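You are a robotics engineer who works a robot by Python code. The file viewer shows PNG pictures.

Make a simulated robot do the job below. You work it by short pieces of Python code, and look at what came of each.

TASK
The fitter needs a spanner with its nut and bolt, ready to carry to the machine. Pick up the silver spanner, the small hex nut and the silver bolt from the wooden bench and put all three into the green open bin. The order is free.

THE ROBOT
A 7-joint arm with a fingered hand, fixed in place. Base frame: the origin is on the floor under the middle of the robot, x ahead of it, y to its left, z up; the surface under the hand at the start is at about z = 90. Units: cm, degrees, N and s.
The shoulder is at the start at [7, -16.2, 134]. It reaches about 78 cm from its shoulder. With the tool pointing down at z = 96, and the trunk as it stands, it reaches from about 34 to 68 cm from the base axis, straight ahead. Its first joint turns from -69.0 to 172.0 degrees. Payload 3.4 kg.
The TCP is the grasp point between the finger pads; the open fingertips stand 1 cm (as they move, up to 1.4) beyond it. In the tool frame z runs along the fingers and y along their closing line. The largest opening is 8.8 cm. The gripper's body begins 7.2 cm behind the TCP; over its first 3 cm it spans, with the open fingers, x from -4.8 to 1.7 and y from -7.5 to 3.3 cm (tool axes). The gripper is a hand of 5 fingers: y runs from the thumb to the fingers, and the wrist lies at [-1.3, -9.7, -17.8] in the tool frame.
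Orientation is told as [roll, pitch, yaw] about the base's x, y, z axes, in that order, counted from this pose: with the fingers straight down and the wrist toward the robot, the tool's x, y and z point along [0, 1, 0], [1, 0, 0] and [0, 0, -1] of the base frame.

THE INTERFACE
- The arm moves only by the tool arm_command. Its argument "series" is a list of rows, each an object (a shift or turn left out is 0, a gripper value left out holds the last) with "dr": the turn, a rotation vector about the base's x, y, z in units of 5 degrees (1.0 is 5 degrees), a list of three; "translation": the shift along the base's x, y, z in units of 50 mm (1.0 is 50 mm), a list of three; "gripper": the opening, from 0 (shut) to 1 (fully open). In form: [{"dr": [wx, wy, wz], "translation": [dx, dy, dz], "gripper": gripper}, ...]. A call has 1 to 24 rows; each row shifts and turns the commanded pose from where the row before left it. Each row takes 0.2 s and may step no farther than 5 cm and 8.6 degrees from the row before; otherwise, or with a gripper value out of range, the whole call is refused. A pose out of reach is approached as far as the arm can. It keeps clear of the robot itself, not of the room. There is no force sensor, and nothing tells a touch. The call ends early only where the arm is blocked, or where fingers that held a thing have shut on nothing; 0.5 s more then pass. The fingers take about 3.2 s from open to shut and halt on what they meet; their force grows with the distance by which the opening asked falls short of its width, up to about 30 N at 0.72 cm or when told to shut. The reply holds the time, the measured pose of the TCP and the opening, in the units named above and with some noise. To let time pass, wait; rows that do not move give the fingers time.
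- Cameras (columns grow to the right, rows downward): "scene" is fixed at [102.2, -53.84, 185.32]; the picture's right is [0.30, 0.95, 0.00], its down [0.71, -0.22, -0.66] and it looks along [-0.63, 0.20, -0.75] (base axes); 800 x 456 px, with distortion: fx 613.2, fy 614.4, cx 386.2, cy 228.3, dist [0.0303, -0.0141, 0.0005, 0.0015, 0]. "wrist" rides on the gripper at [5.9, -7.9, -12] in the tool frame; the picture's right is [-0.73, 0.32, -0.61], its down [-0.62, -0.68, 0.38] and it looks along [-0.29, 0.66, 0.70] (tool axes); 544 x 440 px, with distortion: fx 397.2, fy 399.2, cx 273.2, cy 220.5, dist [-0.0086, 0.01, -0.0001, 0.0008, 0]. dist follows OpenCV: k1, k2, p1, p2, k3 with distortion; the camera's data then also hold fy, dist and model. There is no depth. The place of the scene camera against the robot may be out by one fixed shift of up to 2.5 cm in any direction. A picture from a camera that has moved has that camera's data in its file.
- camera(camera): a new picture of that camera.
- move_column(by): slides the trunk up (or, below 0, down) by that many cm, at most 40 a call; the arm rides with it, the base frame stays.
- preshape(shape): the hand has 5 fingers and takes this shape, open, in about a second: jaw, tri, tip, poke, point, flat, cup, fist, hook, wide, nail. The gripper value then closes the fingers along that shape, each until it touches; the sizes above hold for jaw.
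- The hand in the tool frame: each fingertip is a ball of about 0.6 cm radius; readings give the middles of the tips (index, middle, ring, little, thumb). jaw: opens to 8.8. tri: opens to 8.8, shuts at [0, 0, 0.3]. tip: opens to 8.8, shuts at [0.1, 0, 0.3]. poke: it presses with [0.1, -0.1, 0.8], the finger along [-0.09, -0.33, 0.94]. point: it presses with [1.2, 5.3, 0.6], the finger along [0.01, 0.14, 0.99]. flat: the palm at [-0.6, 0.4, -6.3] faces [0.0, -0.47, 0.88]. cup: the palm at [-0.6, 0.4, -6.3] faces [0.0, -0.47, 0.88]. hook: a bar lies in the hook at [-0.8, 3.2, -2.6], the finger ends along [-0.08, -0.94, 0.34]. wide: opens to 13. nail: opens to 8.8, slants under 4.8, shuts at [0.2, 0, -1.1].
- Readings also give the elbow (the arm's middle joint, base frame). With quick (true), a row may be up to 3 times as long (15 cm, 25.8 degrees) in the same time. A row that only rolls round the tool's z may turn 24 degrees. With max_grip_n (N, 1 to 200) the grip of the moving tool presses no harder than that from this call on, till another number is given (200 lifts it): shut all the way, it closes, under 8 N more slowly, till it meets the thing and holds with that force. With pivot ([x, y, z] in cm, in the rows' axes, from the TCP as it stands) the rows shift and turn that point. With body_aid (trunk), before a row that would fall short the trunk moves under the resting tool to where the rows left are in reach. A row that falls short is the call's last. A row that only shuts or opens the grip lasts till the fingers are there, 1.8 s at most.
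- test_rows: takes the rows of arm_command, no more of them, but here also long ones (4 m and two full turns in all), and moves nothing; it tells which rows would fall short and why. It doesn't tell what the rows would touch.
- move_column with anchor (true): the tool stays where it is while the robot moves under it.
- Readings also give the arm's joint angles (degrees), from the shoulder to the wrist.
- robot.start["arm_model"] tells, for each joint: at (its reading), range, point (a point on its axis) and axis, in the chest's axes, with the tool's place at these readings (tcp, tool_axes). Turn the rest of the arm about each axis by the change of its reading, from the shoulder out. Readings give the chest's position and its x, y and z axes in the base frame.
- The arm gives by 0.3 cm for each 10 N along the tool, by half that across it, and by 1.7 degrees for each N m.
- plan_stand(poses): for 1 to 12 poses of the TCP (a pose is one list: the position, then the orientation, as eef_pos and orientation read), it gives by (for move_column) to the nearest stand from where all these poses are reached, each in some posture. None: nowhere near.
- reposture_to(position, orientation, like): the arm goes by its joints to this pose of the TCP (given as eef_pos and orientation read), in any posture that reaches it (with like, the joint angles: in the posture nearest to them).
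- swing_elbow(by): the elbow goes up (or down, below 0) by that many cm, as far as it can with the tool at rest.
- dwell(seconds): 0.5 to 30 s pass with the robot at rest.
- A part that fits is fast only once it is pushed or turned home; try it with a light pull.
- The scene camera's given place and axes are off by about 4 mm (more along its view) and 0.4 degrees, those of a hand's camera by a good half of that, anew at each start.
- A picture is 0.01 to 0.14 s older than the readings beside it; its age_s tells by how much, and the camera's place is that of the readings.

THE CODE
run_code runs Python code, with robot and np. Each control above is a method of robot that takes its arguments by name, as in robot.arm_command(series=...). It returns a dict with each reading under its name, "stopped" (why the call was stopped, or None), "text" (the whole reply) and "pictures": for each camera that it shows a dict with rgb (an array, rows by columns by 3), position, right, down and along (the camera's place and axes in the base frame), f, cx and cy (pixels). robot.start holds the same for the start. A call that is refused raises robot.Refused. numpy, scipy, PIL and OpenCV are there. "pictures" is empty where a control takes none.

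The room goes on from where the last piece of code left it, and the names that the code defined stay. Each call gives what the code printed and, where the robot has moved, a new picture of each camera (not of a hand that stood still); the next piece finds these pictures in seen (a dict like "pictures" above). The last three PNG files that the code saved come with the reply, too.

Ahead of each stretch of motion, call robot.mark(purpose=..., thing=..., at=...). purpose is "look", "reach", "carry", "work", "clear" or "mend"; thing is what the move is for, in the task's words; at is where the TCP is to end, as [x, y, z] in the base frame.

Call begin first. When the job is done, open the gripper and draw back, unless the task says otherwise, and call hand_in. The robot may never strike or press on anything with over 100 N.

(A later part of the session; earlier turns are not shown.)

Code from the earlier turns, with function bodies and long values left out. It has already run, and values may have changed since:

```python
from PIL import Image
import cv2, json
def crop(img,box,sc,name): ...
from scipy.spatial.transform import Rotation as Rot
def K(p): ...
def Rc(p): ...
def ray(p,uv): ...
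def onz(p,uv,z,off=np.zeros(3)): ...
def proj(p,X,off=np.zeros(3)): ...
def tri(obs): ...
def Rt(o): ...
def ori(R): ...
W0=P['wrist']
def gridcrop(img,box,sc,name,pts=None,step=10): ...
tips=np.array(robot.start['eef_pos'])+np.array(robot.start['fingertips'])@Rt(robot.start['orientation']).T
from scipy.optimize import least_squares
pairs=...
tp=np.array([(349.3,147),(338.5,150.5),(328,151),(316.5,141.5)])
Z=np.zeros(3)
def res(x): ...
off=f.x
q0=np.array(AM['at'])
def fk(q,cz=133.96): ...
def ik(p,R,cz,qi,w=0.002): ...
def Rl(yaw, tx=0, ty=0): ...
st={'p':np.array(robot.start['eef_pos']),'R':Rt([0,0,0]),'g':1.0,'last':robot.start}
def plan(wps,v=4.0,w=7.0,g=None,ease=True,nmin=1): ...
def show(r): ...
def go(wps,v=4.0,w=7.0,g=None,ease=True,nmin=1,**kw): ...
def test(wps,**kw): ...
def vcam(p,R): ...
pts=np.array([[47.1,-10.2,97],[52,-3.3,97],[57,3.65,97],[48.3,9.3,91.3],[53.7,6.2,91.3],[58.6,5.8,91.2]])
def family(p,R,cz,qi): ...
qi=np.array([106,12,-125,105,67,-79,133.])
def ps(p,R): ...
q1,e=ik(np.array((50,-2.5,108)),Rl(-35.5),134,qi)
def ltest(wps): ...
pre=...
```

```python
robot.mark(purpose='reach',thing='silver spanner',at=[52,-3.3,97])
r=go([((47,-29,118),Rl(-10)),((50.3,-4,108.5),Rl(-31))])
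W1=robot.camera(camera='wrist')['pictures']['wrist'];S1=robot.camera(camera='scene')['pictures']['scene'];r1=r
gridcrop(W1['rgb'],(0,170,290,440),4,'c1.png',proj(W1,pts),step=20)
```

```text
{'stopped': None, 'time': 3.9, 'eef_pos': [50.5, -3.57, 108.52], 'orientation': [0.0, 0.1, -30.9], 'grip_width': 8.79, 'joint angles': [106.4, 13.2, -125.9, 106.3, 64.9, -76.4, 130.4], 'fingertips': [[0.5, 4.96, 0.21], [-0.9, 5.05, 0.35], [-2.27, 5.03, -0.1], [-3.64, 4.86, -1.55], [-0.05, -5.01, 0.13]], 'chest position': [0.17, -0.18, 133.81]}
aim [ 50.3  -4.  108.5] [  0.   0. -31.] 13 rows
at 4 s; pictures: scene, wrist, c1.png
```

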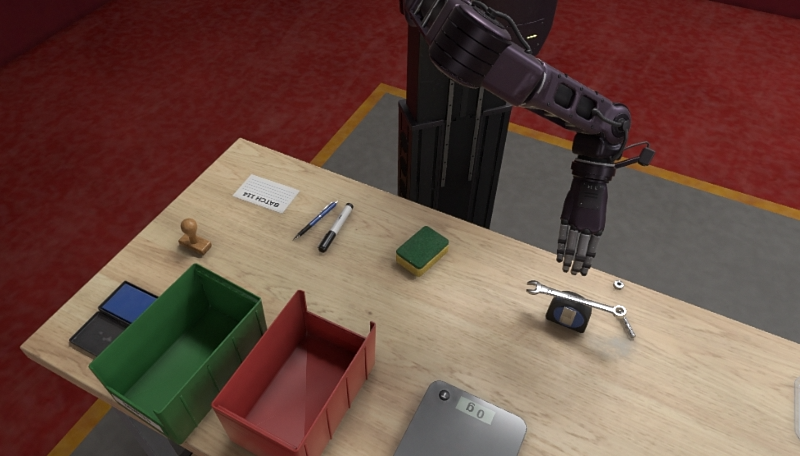

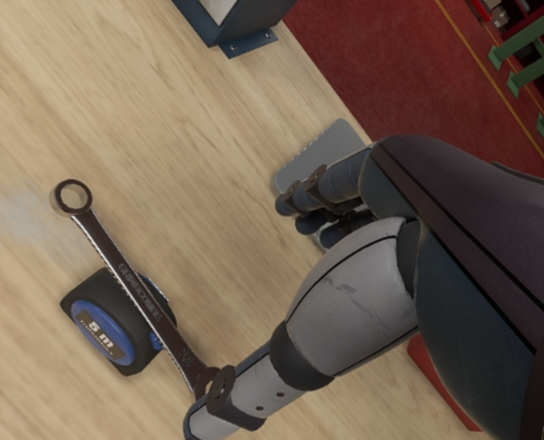

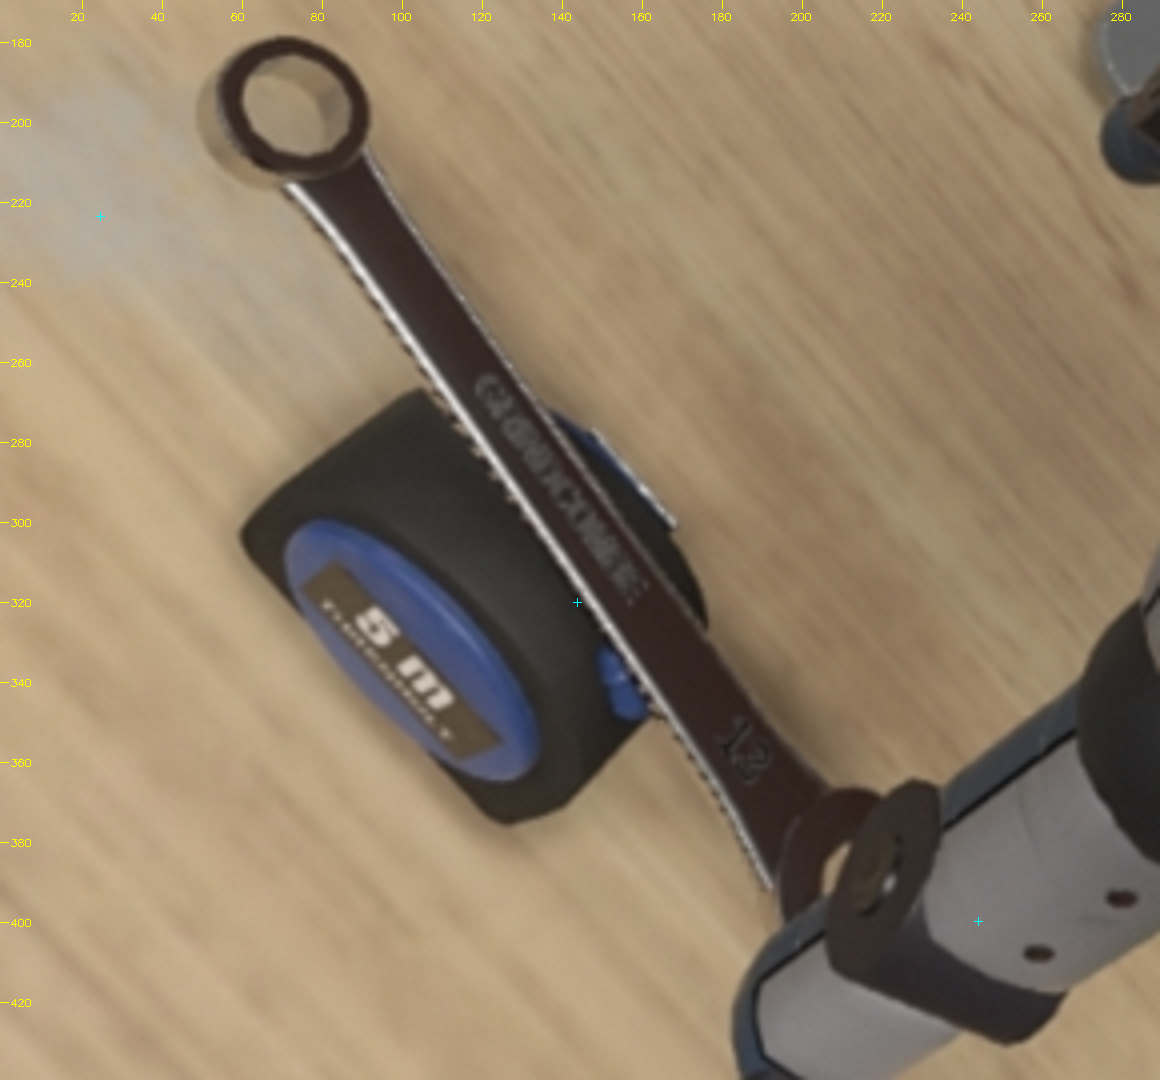

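```python
def avg(cam,n=6):
    rs=[robot.camera(camera=cam) for _ in range(n)];ps_=[r['pictures'][cam] for r in rs]
    p=dict(ps_[0]);p['rgb']=np.mean([q['rgb'] for q in ps_],0).round().astype(np.uint8)
    for k in('position','right','down','along'):p[k]=np.mean([q[k] for q in ps_],0)
    if 'eef_pos' in rs[0]:
        p['eef']=np.mean([r['eef_pos'] for r in rs],0);p['ori']=np.mean([r['orientation'] for r in rs],0);p['tips']=p['eef']+np.array(rs[0]['fingertips'])@Rt(p['ori']).T
        print(cam,p['eef'],p['ori'],np.std([r['eef_pos'] for r in rs],0))
    return p
W1=avg('wrist',3);S1=avg('scene',4)
print(tri([(S1,(619.5,310),off),(W1,(72.8,195.5),Z)]))
tips1=np.array(r1['eef_pos'])+np.array(r1['fingertips'])@Rt(r1['orientation']).T
gridcrop(S1['rgb'],(520,240,645,345),10,'c1.png',proj(S1,tips1,off))
# rectified bench views
def rect(p,z,x0,x1,y0,y1,s=10,o=Z):
    xs=np.arange(x0,x1,1/s);ys=np.arange(y0,y1,1/s);X,Y=np.meshgrid(xs,ys,indexing='ij')
    Pw=np.c_[X.ravel(),Y.ravel(),np.full(X.size,z)];c=(Pw-np.array(p['position'])-o)@Rc(p).T
    x=c[:,0]/c[:,2];y=c[:,1]/c[:,2];r2=x*x+y*y;k1,k2,p1,p2,_=p['dist'];f=1+k1*r2+k2*r2*r2
    u=(x*f+2*p1*x*y+p2*(r2+2*x*x))*p['f']+p['cx'];v=(y*f+p1*(r2+2*y*y)+2*p2*x*y)*p['fy']+p['cy']
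    u[(c[:,2]<0)|(r2>1.5)]=-10
    return cv2.remap(p['rgb'],u.reshape(X.shape).astype('f4'),v.reshape(X.shape).astype('f4'),cv2.INTER_CUBIC)
Image.fromarray(np.vstack([rect(S1,90.7,40,85,-40,20,8,off),rect(W1,90.7,40,85,-40,20,8),rect(W0,90.7,40,85,-40,20,8)])).save('c2.png')
```

```text
(array([57.8 ,  1.58, 99.39]), [0.37, 0.37])
at 4 s; pictures: c1.png, c2.png
```

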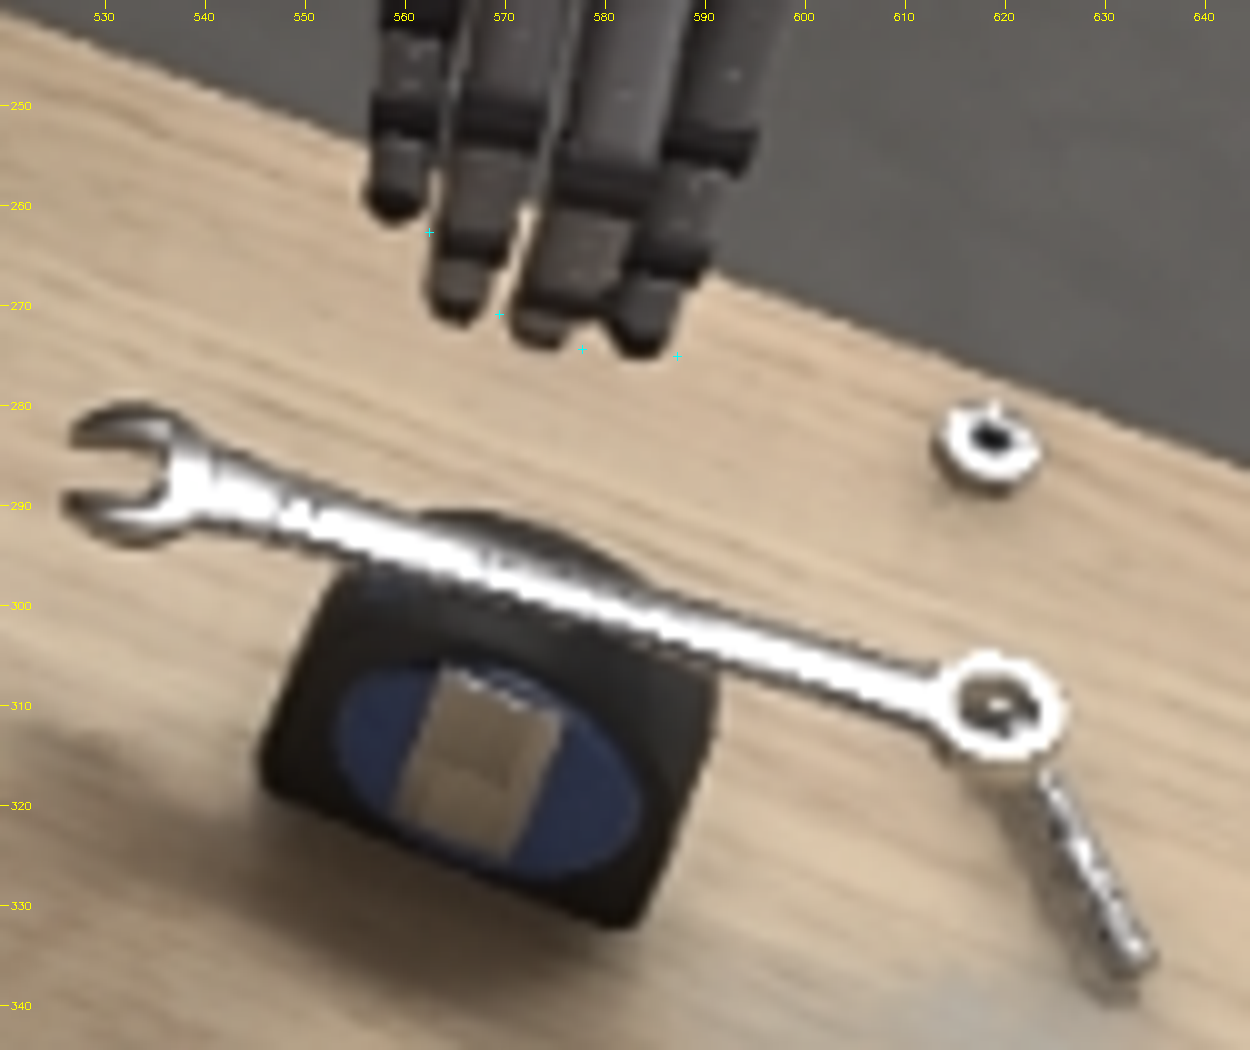

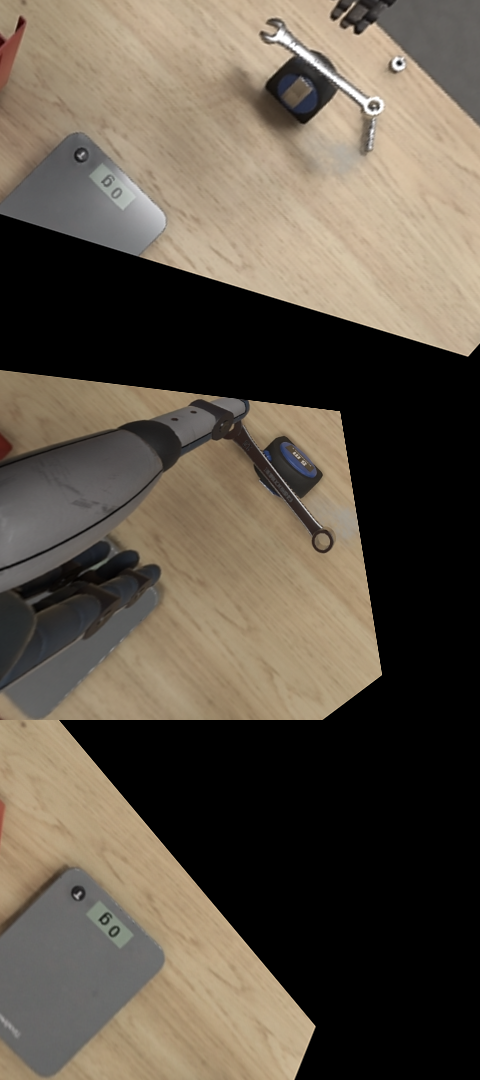

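```python
def hp(im,s1=1.0,s2=8):
    g=cv2.cvtColor(im,cv2.COLOR_RGB2GRAY).astype('f4');return cv2.GaussianBlur(g,(0,0),s1)-cv2.GaussianBlur(g,(0,0),s2)
def wood(im):
    i=im.astype(int);m=(i[...,0]>115)&(i[...,0]-i[...,2]>15)&(i[...,1]>95)&(i[...,0]>=i[...,1])
    return cv2.erode(m.astype('u1'),np.ones((17,17),'u1'))
def match(A,B,oa,ob,z=90.7,box=(15,95,-70,30),s=8,h=28,sr=20,thr=.55):
    a=rect(A,z,*box,s,oa);b=rect(B,z,*box,s,ob);ma,mb=wood(a),wood(b);a,b=hp(a),hp(b);out=[]
    for i in range(h+sr,a.shape[0]-h-sr,h):
        for j in range(h+sr,a.shape[1]-h-sr,h):
            if ma[i-h:i+h,j-h:j+h].min()==0 or mb[i-h:i+h,j-h:j+h].min()==0: continue
            c=cv2.matchTemplate(b[i-h-sr:i+h+sr,j-h-sr:j+h+sr],a[i-h:i+h,j-h:j+h],cv2.TM_CCOEFF_NORMED)
            k,l=np.unravel_index(c.argmax(),c.shape)
            if c[k,l]<thr or min(k,l)==0 or max(k,l)==2*sr: continue
            g=np.array([(c[k+1,l]-c[k-1,l])/2,(c[k,l+1]-c[k,l-1])/2]);x_=(c[k+1,l+1]+c[k-1,l-1]-c[k+1,l-1]-c[k-1,l+1])/4
            H=np.array([[c[k+1,l]+c[k-1,l]-2*c[k,l],x_],[x_,c[k,l+1]+c[k,l-1]-2*c[k,l]]]);d=np.clip(-np.linalg.solve(H,g),-1,1)+[k-sr,l-sr]
            Xa=np.array([box[0]+i/s,box[2]+j/s,z]);Xb=Xa+[d[0]/s,d[1]/s,0]
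            out.append((proj(A,Xa,oa)[0],proj(B,Xb,ob)[0],Xa,d/s,c[k,l]))
    return out
M={('S','W0'):match(S1,W0,off,Z),('S','W1'):match(S1,W1,off,Z),('W0','W1'):match(W0,W1,Z,Z)}
for k,m in M.items():
    print(k,len(m))
    for q in m[::max(1,len(m)//10)]: print('  ',q[2],q[3],round(float(q[4]),2))
```

```text
('S', 'W0') 0
('S', 'W1') 7
   [ 59.5 -15.   90.7] [0.46 0.73] 0.8
   [ 63.  -11.5  90.7] [0.48 0.7 ] 0.84
   [ 66.5 -11.5  90.7] [0.47 0.73] 0.86
   [66.5 -8.  90.7] [0.45 0.64] 0.82
   [70.  -8.  90.7] [0.39 0.64] 0.91
   [70.  -4.5 90.7] [0.46 0.62] 0.87
   [70.  -1.  90.7] [0.48 0.57] 0.93
('W0', 'W1') 7
   [ 73.5 -15.   90.7] [0.01 0.81] 0.96
   [ 77.  -15.   90.7] [-0.05  0.79] 0.96
   [ 77.  -11.5  90.7] [-0.01  0.78] 0.97
   [ 80.5 -18.5  90.7] [-0.04  0.86] 0.97
   [ 80.5 -15.   90.7] [-0.03  0.83] 0.97
   [ 80.5 -11.5  90.7] [-0.04  0.78] 0.96
   [80.5 -8.  90.7] [-0.02  0.74] 0.98
at 4 s; pictures: none, as the robot has not moved
```

```python
def wood(im):
    i=im.astype(int);m=(i[...,0]>100)&(i[...,0]-i[...,2]>8)&(i[...,1]>80)&(i[...,0]>=i[...,1])
    m=cv2.morphologyEx(m.astype('u1'),cv2.MORPH_CLOSE,np.ones((7,7),'u1'))
    return cv2.erode(m,np.ones((13,13),'u1'))
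views={'S':S1,'W0':W0,'W1':W1}
kw=dict(z=90.1,h=20,thr=.6)
M={('S','W0'):match(S1,W0,off,Z,**kw),('S','W1'):match(S1,W1,off,Z,**kw),('W0','W1'):match(W0,W1,Z,Z,**kw)}
print({k:len(m) for k,m in M.items()})
free=[[('S',a),('W0',b)] for a,b in pairs[:8]]+[[('S',(619.4,309.9)),('W1',(72.8,195.5))]]
known=[(tips[:4],tp),(tips1[:4],np.array([(583.5,272.2),(573.7,271.7),(565.3,269),(558.8,258.7)]))]
def corr(p,x,scene=False):
    c=dict(p)
    if scene: c['position']=np.array(p['position'])+x[0:3];Rn=Rot.from_rotvec(np.radians(x[3:6])).as_matrix()@Rc(p)
    else: c['position']=np.array(p['position'])+Rc(p).T@x[6:9];Rn=Rot.from_rotvec(np.radians(x[9:12])).as_matrix()@Rc(p)
    c['right'],c['down'],c['along']=Rn;return c
def rays(p,uv):
    n=cv2.undistortPoints(np.array(uv,float)[:,None],K(p),np.array(p['dist'],float))[:,0];return np.c_[n,np.ones(len(n))]@Rc(p)
wknown=[(W0,tips[:2],np.array([(285.2,203.8),(306.2,223.5)]))]
def bres(x,verbose=False):
    V={k:corr(p,x,k=='S') for k,p in views.items()};r=[]
    for (a,b),m in M.items():
        if not m: continue
        X=[]
        for k,i in((a,0),(b,1)):
            d=rays(V[k],[q[i] for q in m]);o=V[k]['position'];X.append(o+d*((x[12]-o[2])/d[:,2])[:,None])
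        e=(X[0]-X[1])[:,:2];r+=list(e.ravel()/0.1/max(1,(len(m)/12)**.5))
        if verbose: print(a,b,np.median(e,0),np.median(abs(e),0))
    for ob in free:
        X,e=tri([(V[k],uv,Z) for k,uv in ob])
        for k,uv in ob: r+=list((proj(V[k],X)[0]-uv)*np.linalg.norm(X-V[k]['position'])/V[k]['f']/0.08)
        if verbose: print(X,e)
    for X,uv in known:
        e=(proj(V['S'],X)-uv);r+=list(e.ravel()/.8)
        if verbose: print('tips',e.ravel())
    for p,X,uv in wknown:
        e=(proj(corr(p,x),X)-uv);r+=list(e.ravel()/1.2)
        if verbose: print('wtips',e.ravel())
    return np.r_[r,x[:3]/1.5,x[3:6]/.3,x[6:9]/.2,x[9:12]/.2]
x=np.r_[off,np.zeros(9),90.1];f=least_squares(bres,x,loss='soft_l1');x=f.x;print(x);print(np.sqrt(np.diag(np.linalg.inv(f.jac.T@f.jac))));bres(x,True);
```

```text
{('S', 'W0'): 7, ('S', 'W1'): 35, ('W0', 'W1'): 29}
[ 0.25  0.54  0.75  0.11 -0.07 -0.17  0.01  0.23 -0.31 -0.11  0.03 -0.19
 90.05]
[0.39 0.26 0.17 0.2  0.18 0.1  0.06 0.07 0.12 0.14 0.09 0.09 0.09]
S W0 [-0.    0.02] [0.   0.02]
S W1 [-0.02 -0.02] [0.03 0.03]
W0 W1 [-0. -0.] [0.01 0.01]
[ 60.69 -30.28  92.01] [0.02, 0.02]
[ 61.6  -27.69  91.84] [0.03, 0.03]
[ 65.86 -23.43  92.06] [0.02, 0.02]
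[ 67.62 -25.11  92.04] [0.08, 0.08]
[ 63.36 -29.34  91.84] [0.02, 0.02]
[ 50.72 -38.97 102.86] [0.02, 0.02]
[ 40.43 -49.34 102.47] [0.0, 0.0]
[ 67.05 -55.25 102.44] [0.03, 0.03]
[58.18  1.88 98.83] [0.01, 0.01]
tips [-0.72 -0.15  0.02 -0.26  0.09 -1.37  0.06  0.82]
tips [-0.42 -0.18  0.1  -0.34  0.29 -1.06 -0.06  1.16]
wtips [ 0.35  0.71 -1.25 -0.75]
at 4 s; pictures: none, as the robot has not moved
```

```python
Sc=corr(S1,x,True);W1c=corr(W1,x)
def rect2(p,c,ang,z,L=10,Wd=4,s=50,slope=0):
    a=np.array([np.cos(np.radians(ang)),np.sin(np.radians(ang)),slope]);b=np.array([a[1],-a[0],0])
    U,V=np.meshgrid(np.arange(-L,L,1/s),np.arange(-Wd,Wd,1/s));Pw=np.array([c[0],c[1],z])+U.reshape(-1,1)*a+V.reshape(-1,1)*b
    cc=(Pw-np.array(p['position']))@Rc(p).T
    x_=cc[:,0]/cc[:,2];y=cc[:,1]/cc[:,2];r2=x_*x_+y*y;k1,k2,p1,p2,_=p['dist'];f=1+k1*r2+k2*r2*r2
    u=(x_*f+2*p1*x_*y+p2*(r2+2*x_*x_))*p['f']+p['cx'];v=(y*f+p1*(r2+2*y*y)+2*p2*x_*y)*p['fy']+p['cy']
    im=cv2.remap(p['rgb'],u.reshape(U.shape).astype('f4'),v.reshape(U.shape).astype('f4'),cv2.INTER_CUBIC)
    for i in range(-int(L),int(L)+1):
        for j in range(-int(Wd),int(Wd)+1): cv2.circle(im,(int((i+L)*s),int((j+Wd)*s)),3 if i==j==0 else 1,(0,255,255),-1)
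        cv2.putText(im,str(i),(int((i+L)*s)-5,14),0,.4,(0,0,255),1)
    return im
Image.fromarray(np.vstack([rect2(Sc,(53,-3.7),53,97.5),rect2(W1c,(53,-3.7),53,97.5)])).save('c1.png')
print(onz(Sc,(545.8,318),90.05),onz(Sc,(582.5,332.5),90.05),onz(W1c,(59.5,304),90.05),onz(W1c,(125,376),90.05))
print('clip',tri([(Sc,(563.5,306.3),Z),(W1c,(168.3,300.8),Z)]),tri([(Sc,(575.8,311),Z),(W1c,(148,276.5),Z)]))
```

```text
[51.28 -6.39 90.05] [56.03 -1.53 90.05] [54.19  0.3  90.05] [49.26 -4.55 90.05]
clip (array([53.26, -5.2 , 96.06]), [0.06, 0.06]) (array([54.79, -3.71, 96.13]), [0.02, 0.02])
at 4 s; pictures: c1.png
```

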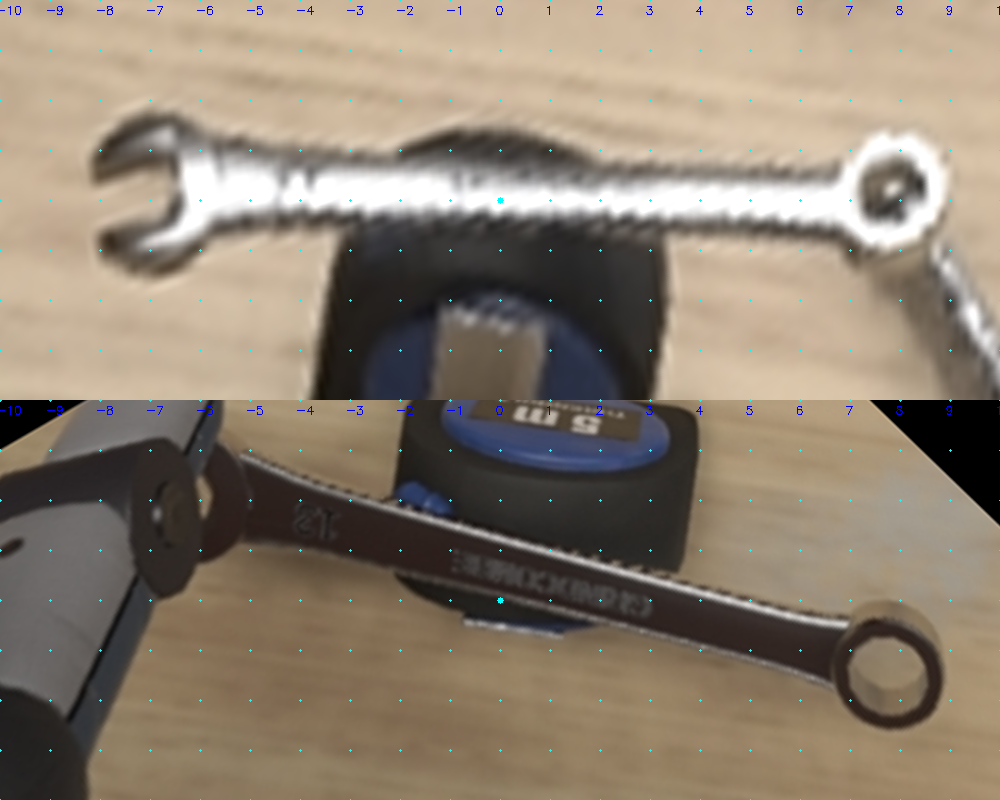

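```python
a53=np.array([np.cos(np.radians(53)),np.sin(np.radians(53)),0]);b53=np.array([a53[1],-a53[0],0]);c0=np.array([53,-3.7,97.5])
def pl(p,l):
    A,B=[c0+u*a53+v*b53 for u,v in l];n=np.cross(A-p['position'],B-p['position']);n/=np.linalg.norm(n);return n,n@A
n1,d1=pl(Sc,[(-5,-.17),(6.5,0.02)]);n2,d2=pl(W1c,[(-5,-1.93),(6.5,1.07)])
sd=np.cross(n1,n2);sd/=np.linalg.norm(sd);sd*=np.sign(sd[0]);sc_=np.linalg.solve(np.array([n1,n2,a53]),[d1,d2,a53@c0])
ang=np.degrees(np.arctan2(sd[1],sd[0]));slope=sd[2]/np.hypot(*sd[:2]);print(sc_,sd,ang,np.degrees(np.arctan(slope)))
Image.fromarray(np.vstack([rect2(Sc,sc_,ang,sc_[2],slope=slope),rect2(W1c,sc_,ang,sc_[2],slope=slope)])).save('c1.png')
robot.mark(purpose='reach',thing='silver spanner',at=[52.8,-3.4,96.8])
show(robot.preshape(shape='nail'))
```

```text
[52.66 -3.45 97.07] [0.71 0.68 0.19] 43.45409967106383 10.7761101832034
{'stopped': None, 'time': 4.8, 'eef_pos': [50.5, -3.55, 108.52], 'orientation': [0.0, 0.1, -30.9], 'grip_width': 8.59, 'joint angles': [106.4, 13.2, -125.9, 106.3, 64.9, -76.4, 130.4], 'fingertips': [[-0.04, 4.83, 0.19], [-0.77, -0.32, -3.63], [-2.11, -0.65, -4.33], [-3.11, -0.78, -4.63], [-0.05, -5.01, 0.13]], 'chest position': [0.17, -0.17, 133.81]}
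at 5 s; pictures: scene, wrist, c1.png
```

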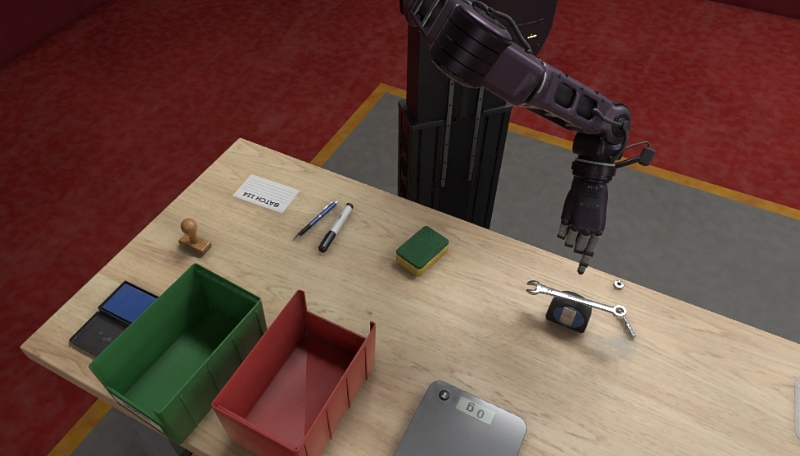

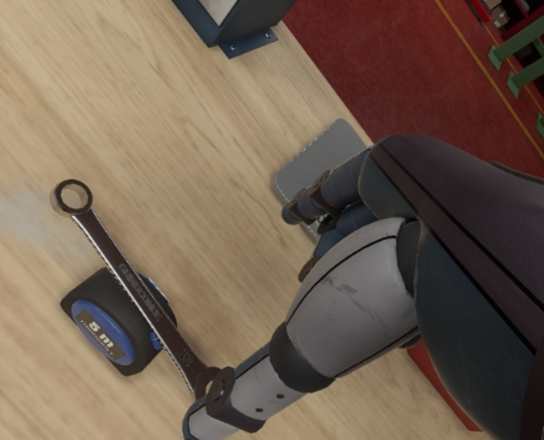

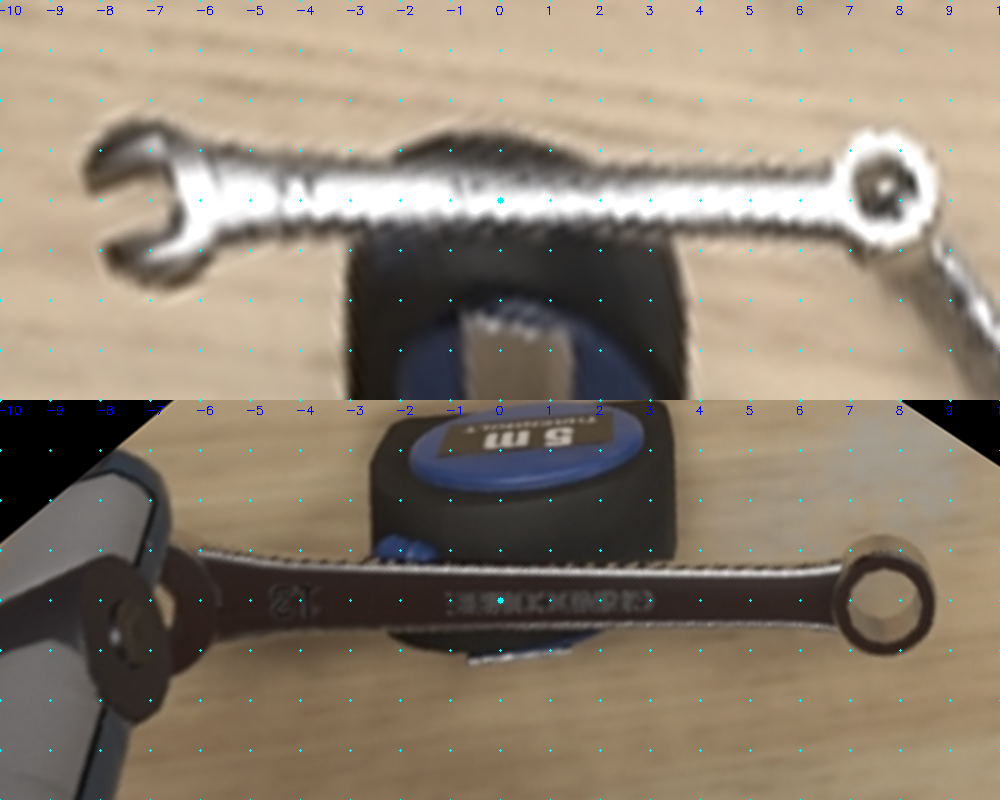

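```python
def sync():
    r=st['last'];st['p']=np.array(r['eef_pos'],float)
sync()
Rg=Rl(ang-90,0,10.5);gp=sc_+0.2*sd
h=gp-Rg[:,2]*2.4
print(gp,h,ori(Rg),ik(gp,Rg,134,qi))
ltest([(h,Rg),(gp+Rg[:,2]*1,None),(gp+[0,0,6],None)])
```

```text
[52.81 -3.31 97.11] [52.49 -3.61 99.47] [ 10.5    0.   -46.55] (array([  88.2 ,    8.83, -129.63,   90.51,   51.75,  -72.84,  151.15]), np.float64(0.0019682857820838766))
every row is in reach
at 5 s; pictures: scene, wrist
```

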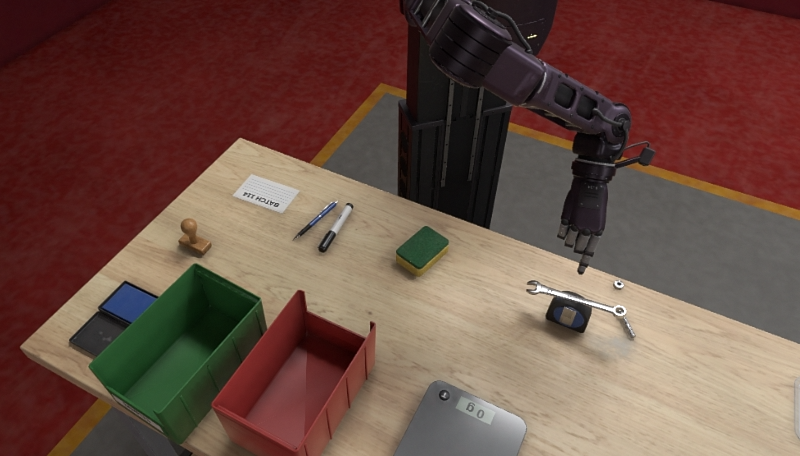

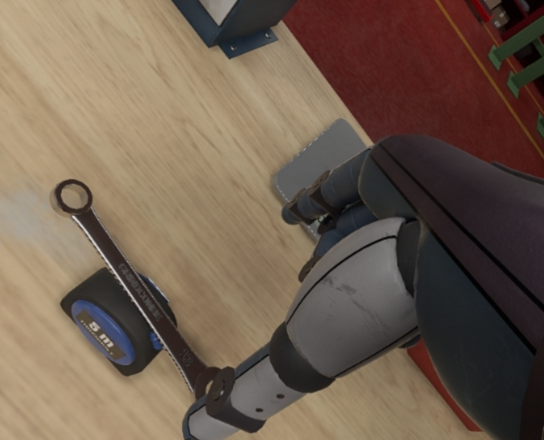

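```python
robot.mark(purpose='reach',thing='silver spanner',at=[52.9,-3.2,96.3])
r=go([(gp-Rg[:,2]*5,Rg),(gp-Rg[:,2]*2.0,Rg)],v=2,w=4,g=0.29,nmin=10)
def look(r=None):
    r=r or st['last']
    W=corr(avg('wrist',2),x);S=corr(avg('scene',3),x,True)
    T=np.array(r['eef_pos'])+np.array(r['fingertips'])@Rt(r['orientation']).T
    print('index',T[0],'thumb',T[4],'mid',(T[0]+T[4])/2);return W,S,T
W2,S2,T=look()
ln=np.array([sc_+u*sd for u in range(-8,9,2)])
gridcrop(W2['rgb'],(20,170,320,440),4,'c1.png',proj(W2,np.r_[ln,T[[0,4]]]),step=20)
gridcrop(S2['rgb'],(520,240,645,345),8,'c2.png',proj(S2,T[[0,4]]))
```

```text
{'stopped': None, 'time': 7.8, 'eef_pos': [52.47, -4.06, 99.27], 'orientation': [10.5, 0.2, -46.7], 'grip_width': 2.61, 'joint angles': [92.5, 10.3, -130.4, 95.4, 53.8, -73.4, 152.1], 'fingertips': [[0.11, 1.95, -1.08], [-0.86, -0.28, -3.88], [-2.11, -0.6, -4.59], [-3.05, -0.7, -5.23], [0.08, -2.04, -1.16]], 'chest position': [0.18, -0.17, 133.81]}
aim [52.54 -3.56 99.08] [ 10.5    0.   -46.55] 10 rows
index [ 53.75  -5.54 100.35] thumb [ 50.98  -2.67 100.43] mid [ 52.36  -4.11 100.39]
at 8 s; pictures: scene, wrist, c1.png, c2.png
```

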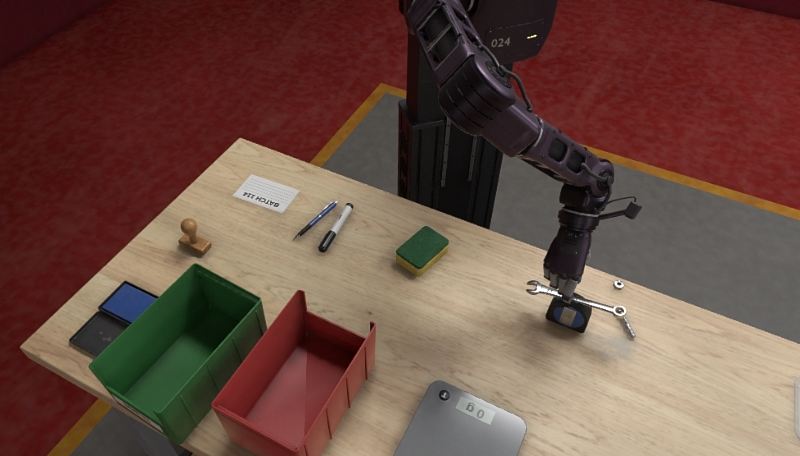

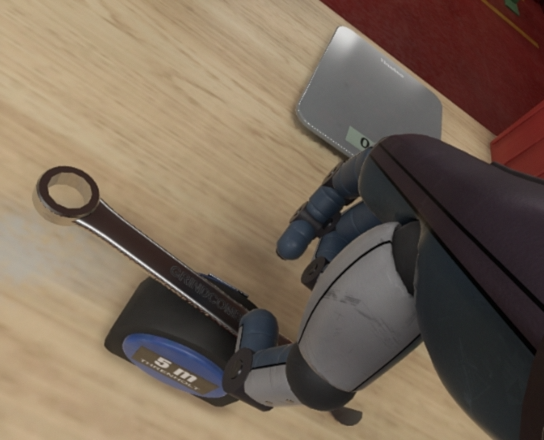

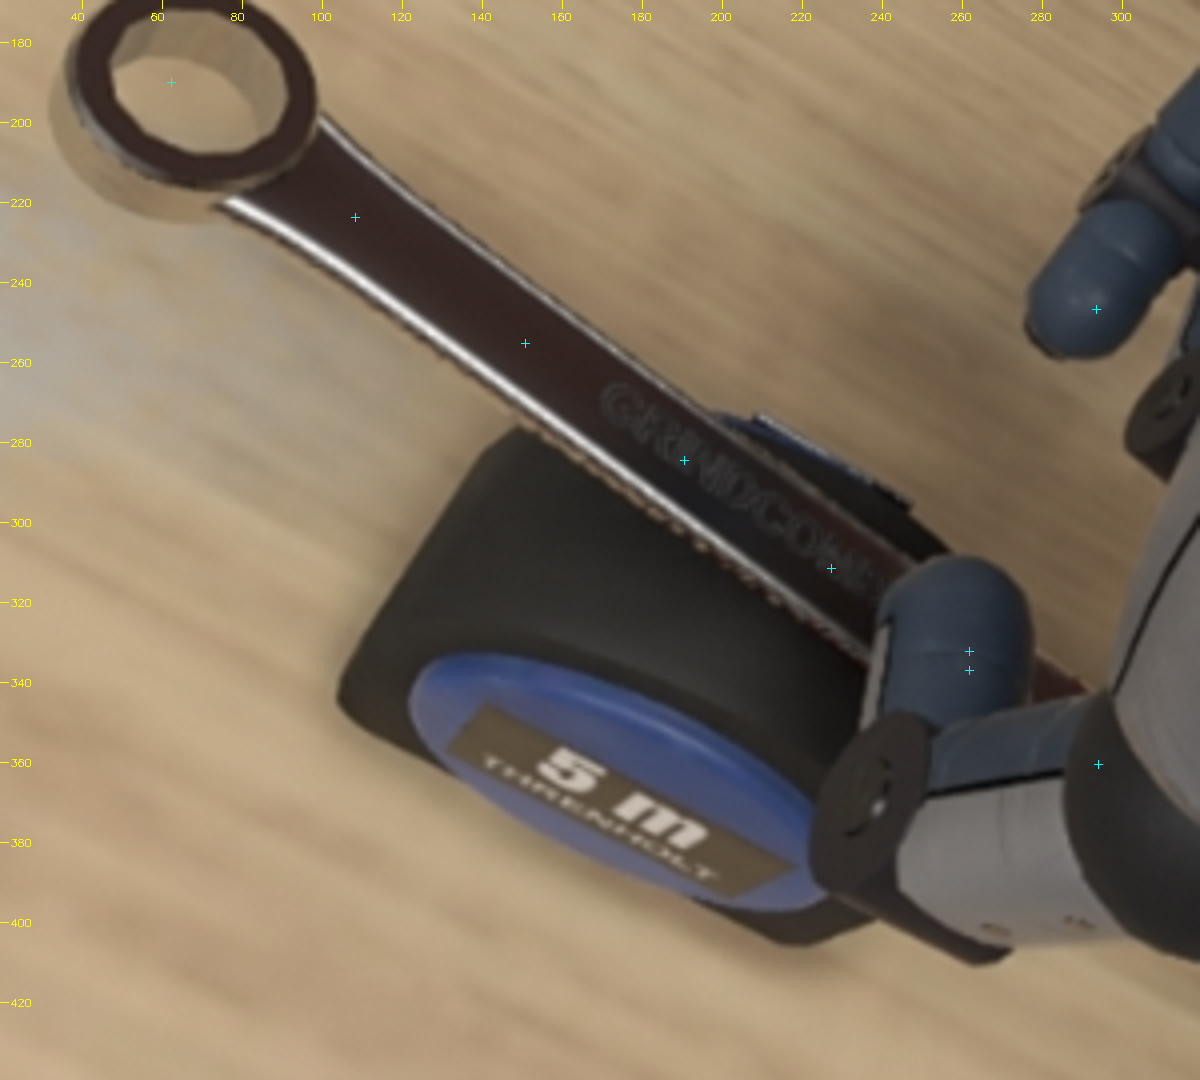

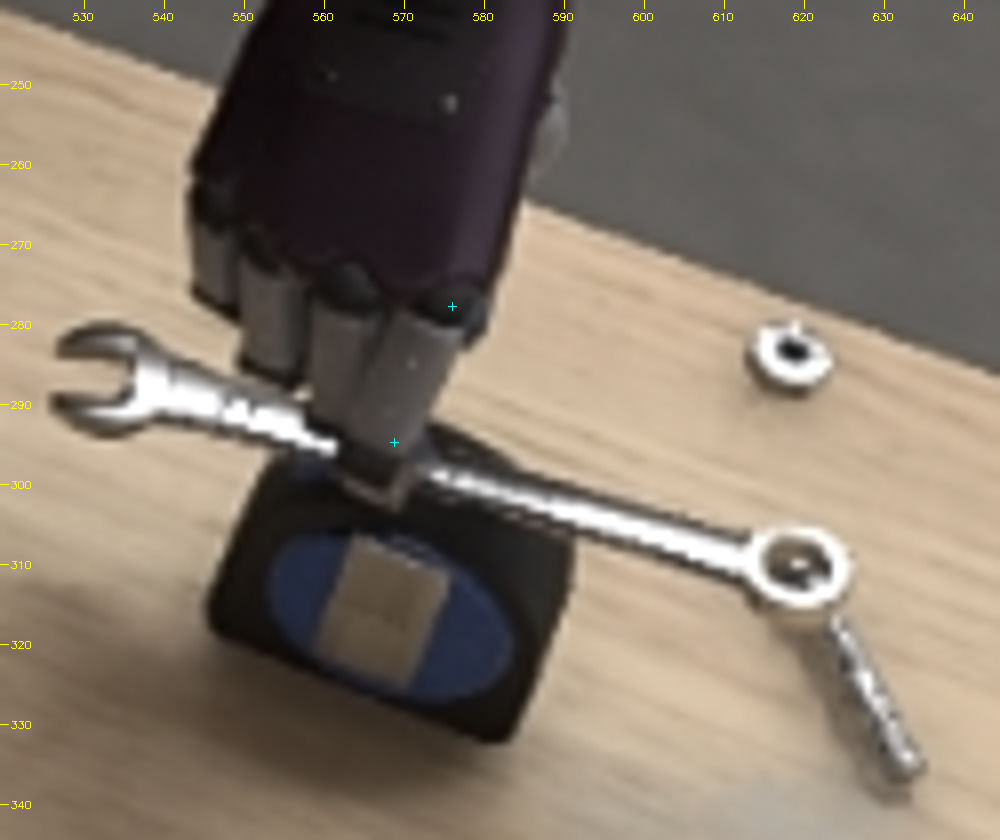

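```python
mid_t=np.array([0.12,-0.03,-1.12])
tg=sc_+0.8*sd+[0,0,0.05]-Rg@mid_t
sync()
r=go([(tg-Rg[:,2]*1.8,Rg),(tg,Rg)],v=0.8,ease=False)
W3,S3,T=look()
bb=np.cross(sd,[0,0,1]);bb/=np.linalg.norm(bb);nn=np.cross(bb,sd);F=np.array([sd,bb,nn])
print((T[[0,4]]-sc_)@F.T)
gridcrop(W3['rgb'],(140,180,360,400),5,'c1.png',proj(W3,np.r_[ln,T[[0,4]]]),step=20)
gridcrop(S3['rgb'],(520,240,645,345),8,'c2.png',proj(S3,T[[0,4]]))
```

```text
{'stopped': None, 'time': 9.3, 'eef_pos': [53.27, -2.66, 96.18], 'orientation': [10.5, 0.2, -46.7], 'grip_width': 2.62, 'joint angles': [85.5, 8.4, -127.9, 87.6, 50.5, -73.3, 149.5], 'fingertips': [[0.11, 1.95, -1.08], [-0.86, -0.28, -3.88], [-2.11, -0.6, -4.59], [-3.05, -0.7, -5.23], [0.09, -1.89, -1.27]], 'chest position': [0.08, -0.11, 133.96]}
aim [53.32 -2.87 96.15] [ 10.5    0.   -46.55] 5 rows
index [54.55 -4.14 97.26] thumb [51.87 -1.39 97.45] mid [53.21 -2.76 97.35]
[[ 0.91  1.8   0.01]
 [ 0.9  -2.04  0.21]]
at 9 s; pictures: scene, wrist, c1.png, c2.png
```

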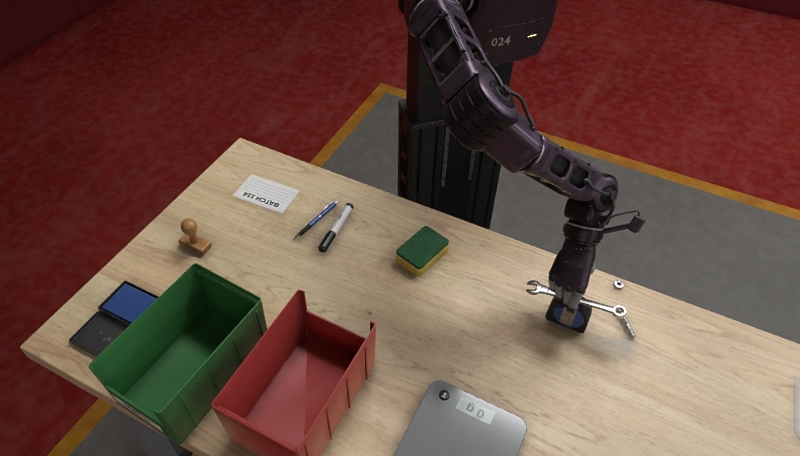

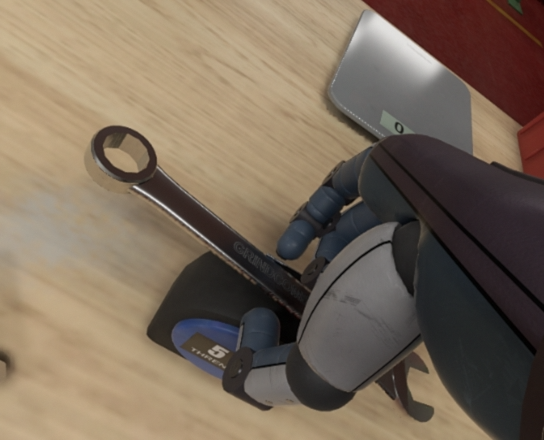

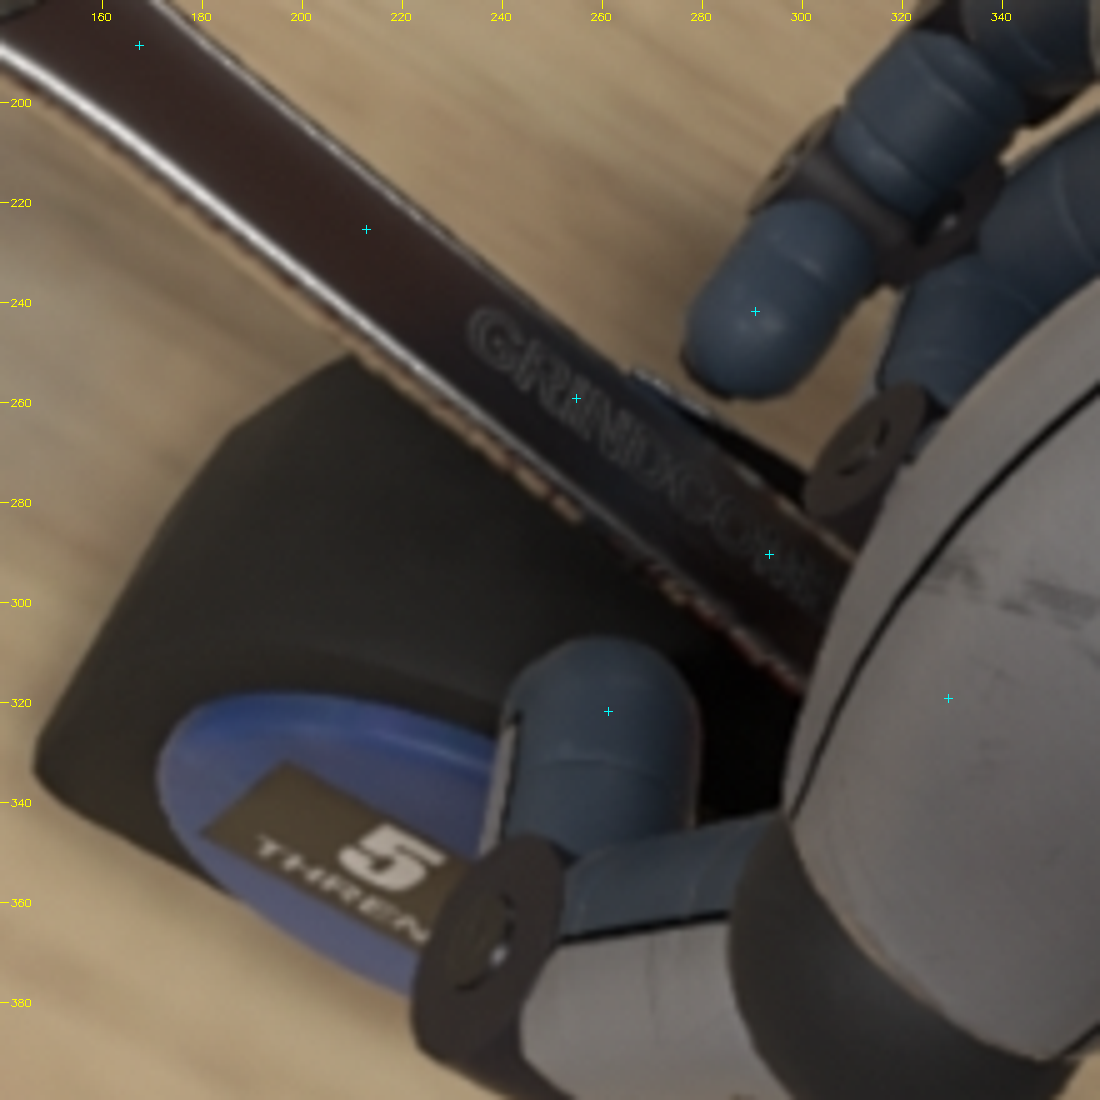

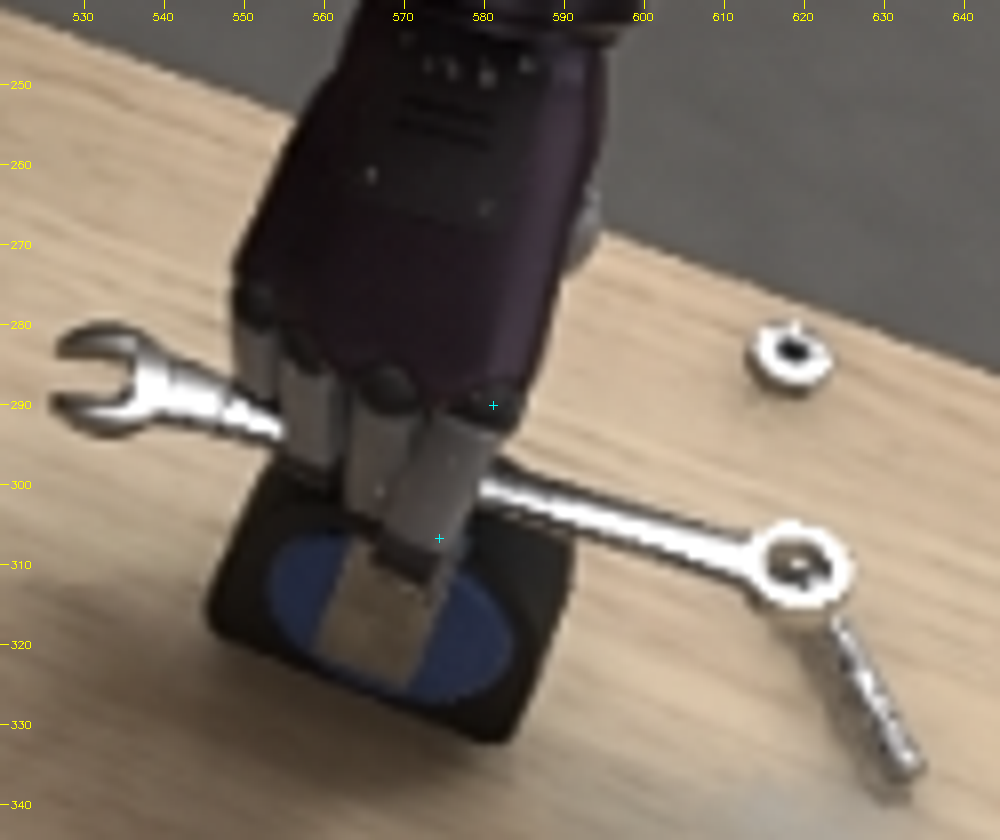

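```python
r=robot.arm_command(series=[{'gripper':0}],max_grip_n=7.5);show(r)
W4,S4,T=look()
print((T[[0,4]]-sc_)@F.T)
gridcrop(W4['rgb'],(140,180,360,400),5,'c1.png',proj(W4,np.r_[ln,T[[0,4]]]),step=20)
gridcrop(S4['rgb'],(520,240,645,345),8,'c2.png',proj(S4,T[[0,4]]))
```

```text
{'stopped': None, 'time': 10.9, 'eef_pos': [53.22, -2.82, 96.15], 'orientation': [10.5, 0.2, -46.7], 'grip_width': 1.48, 'joint angles': [85.5, 8.4, -127.9, 87.6, 50.5, -73.3, 149.6], 'fingertips': [[0.14, 1.16, -1.1], [-0.69, -0.32, -4.65], [-2.16, -0.67, -5.1], [-3.0, -0.71, -5.62], [0.29, -1.23, -1.31]], 'chest position': [0.12, -0.14, 133.96]}
index [53.97 -3.71 97.25] thumb [52.41 -1.9  97.5 ] mid [53.19 -2.8  97.37]
[[ 0.79  1.09  0.03]
 [ 0.95 -1.3   0.25]]
at 11 s; pictures: scene, wrist, c1.png, c2.png
```

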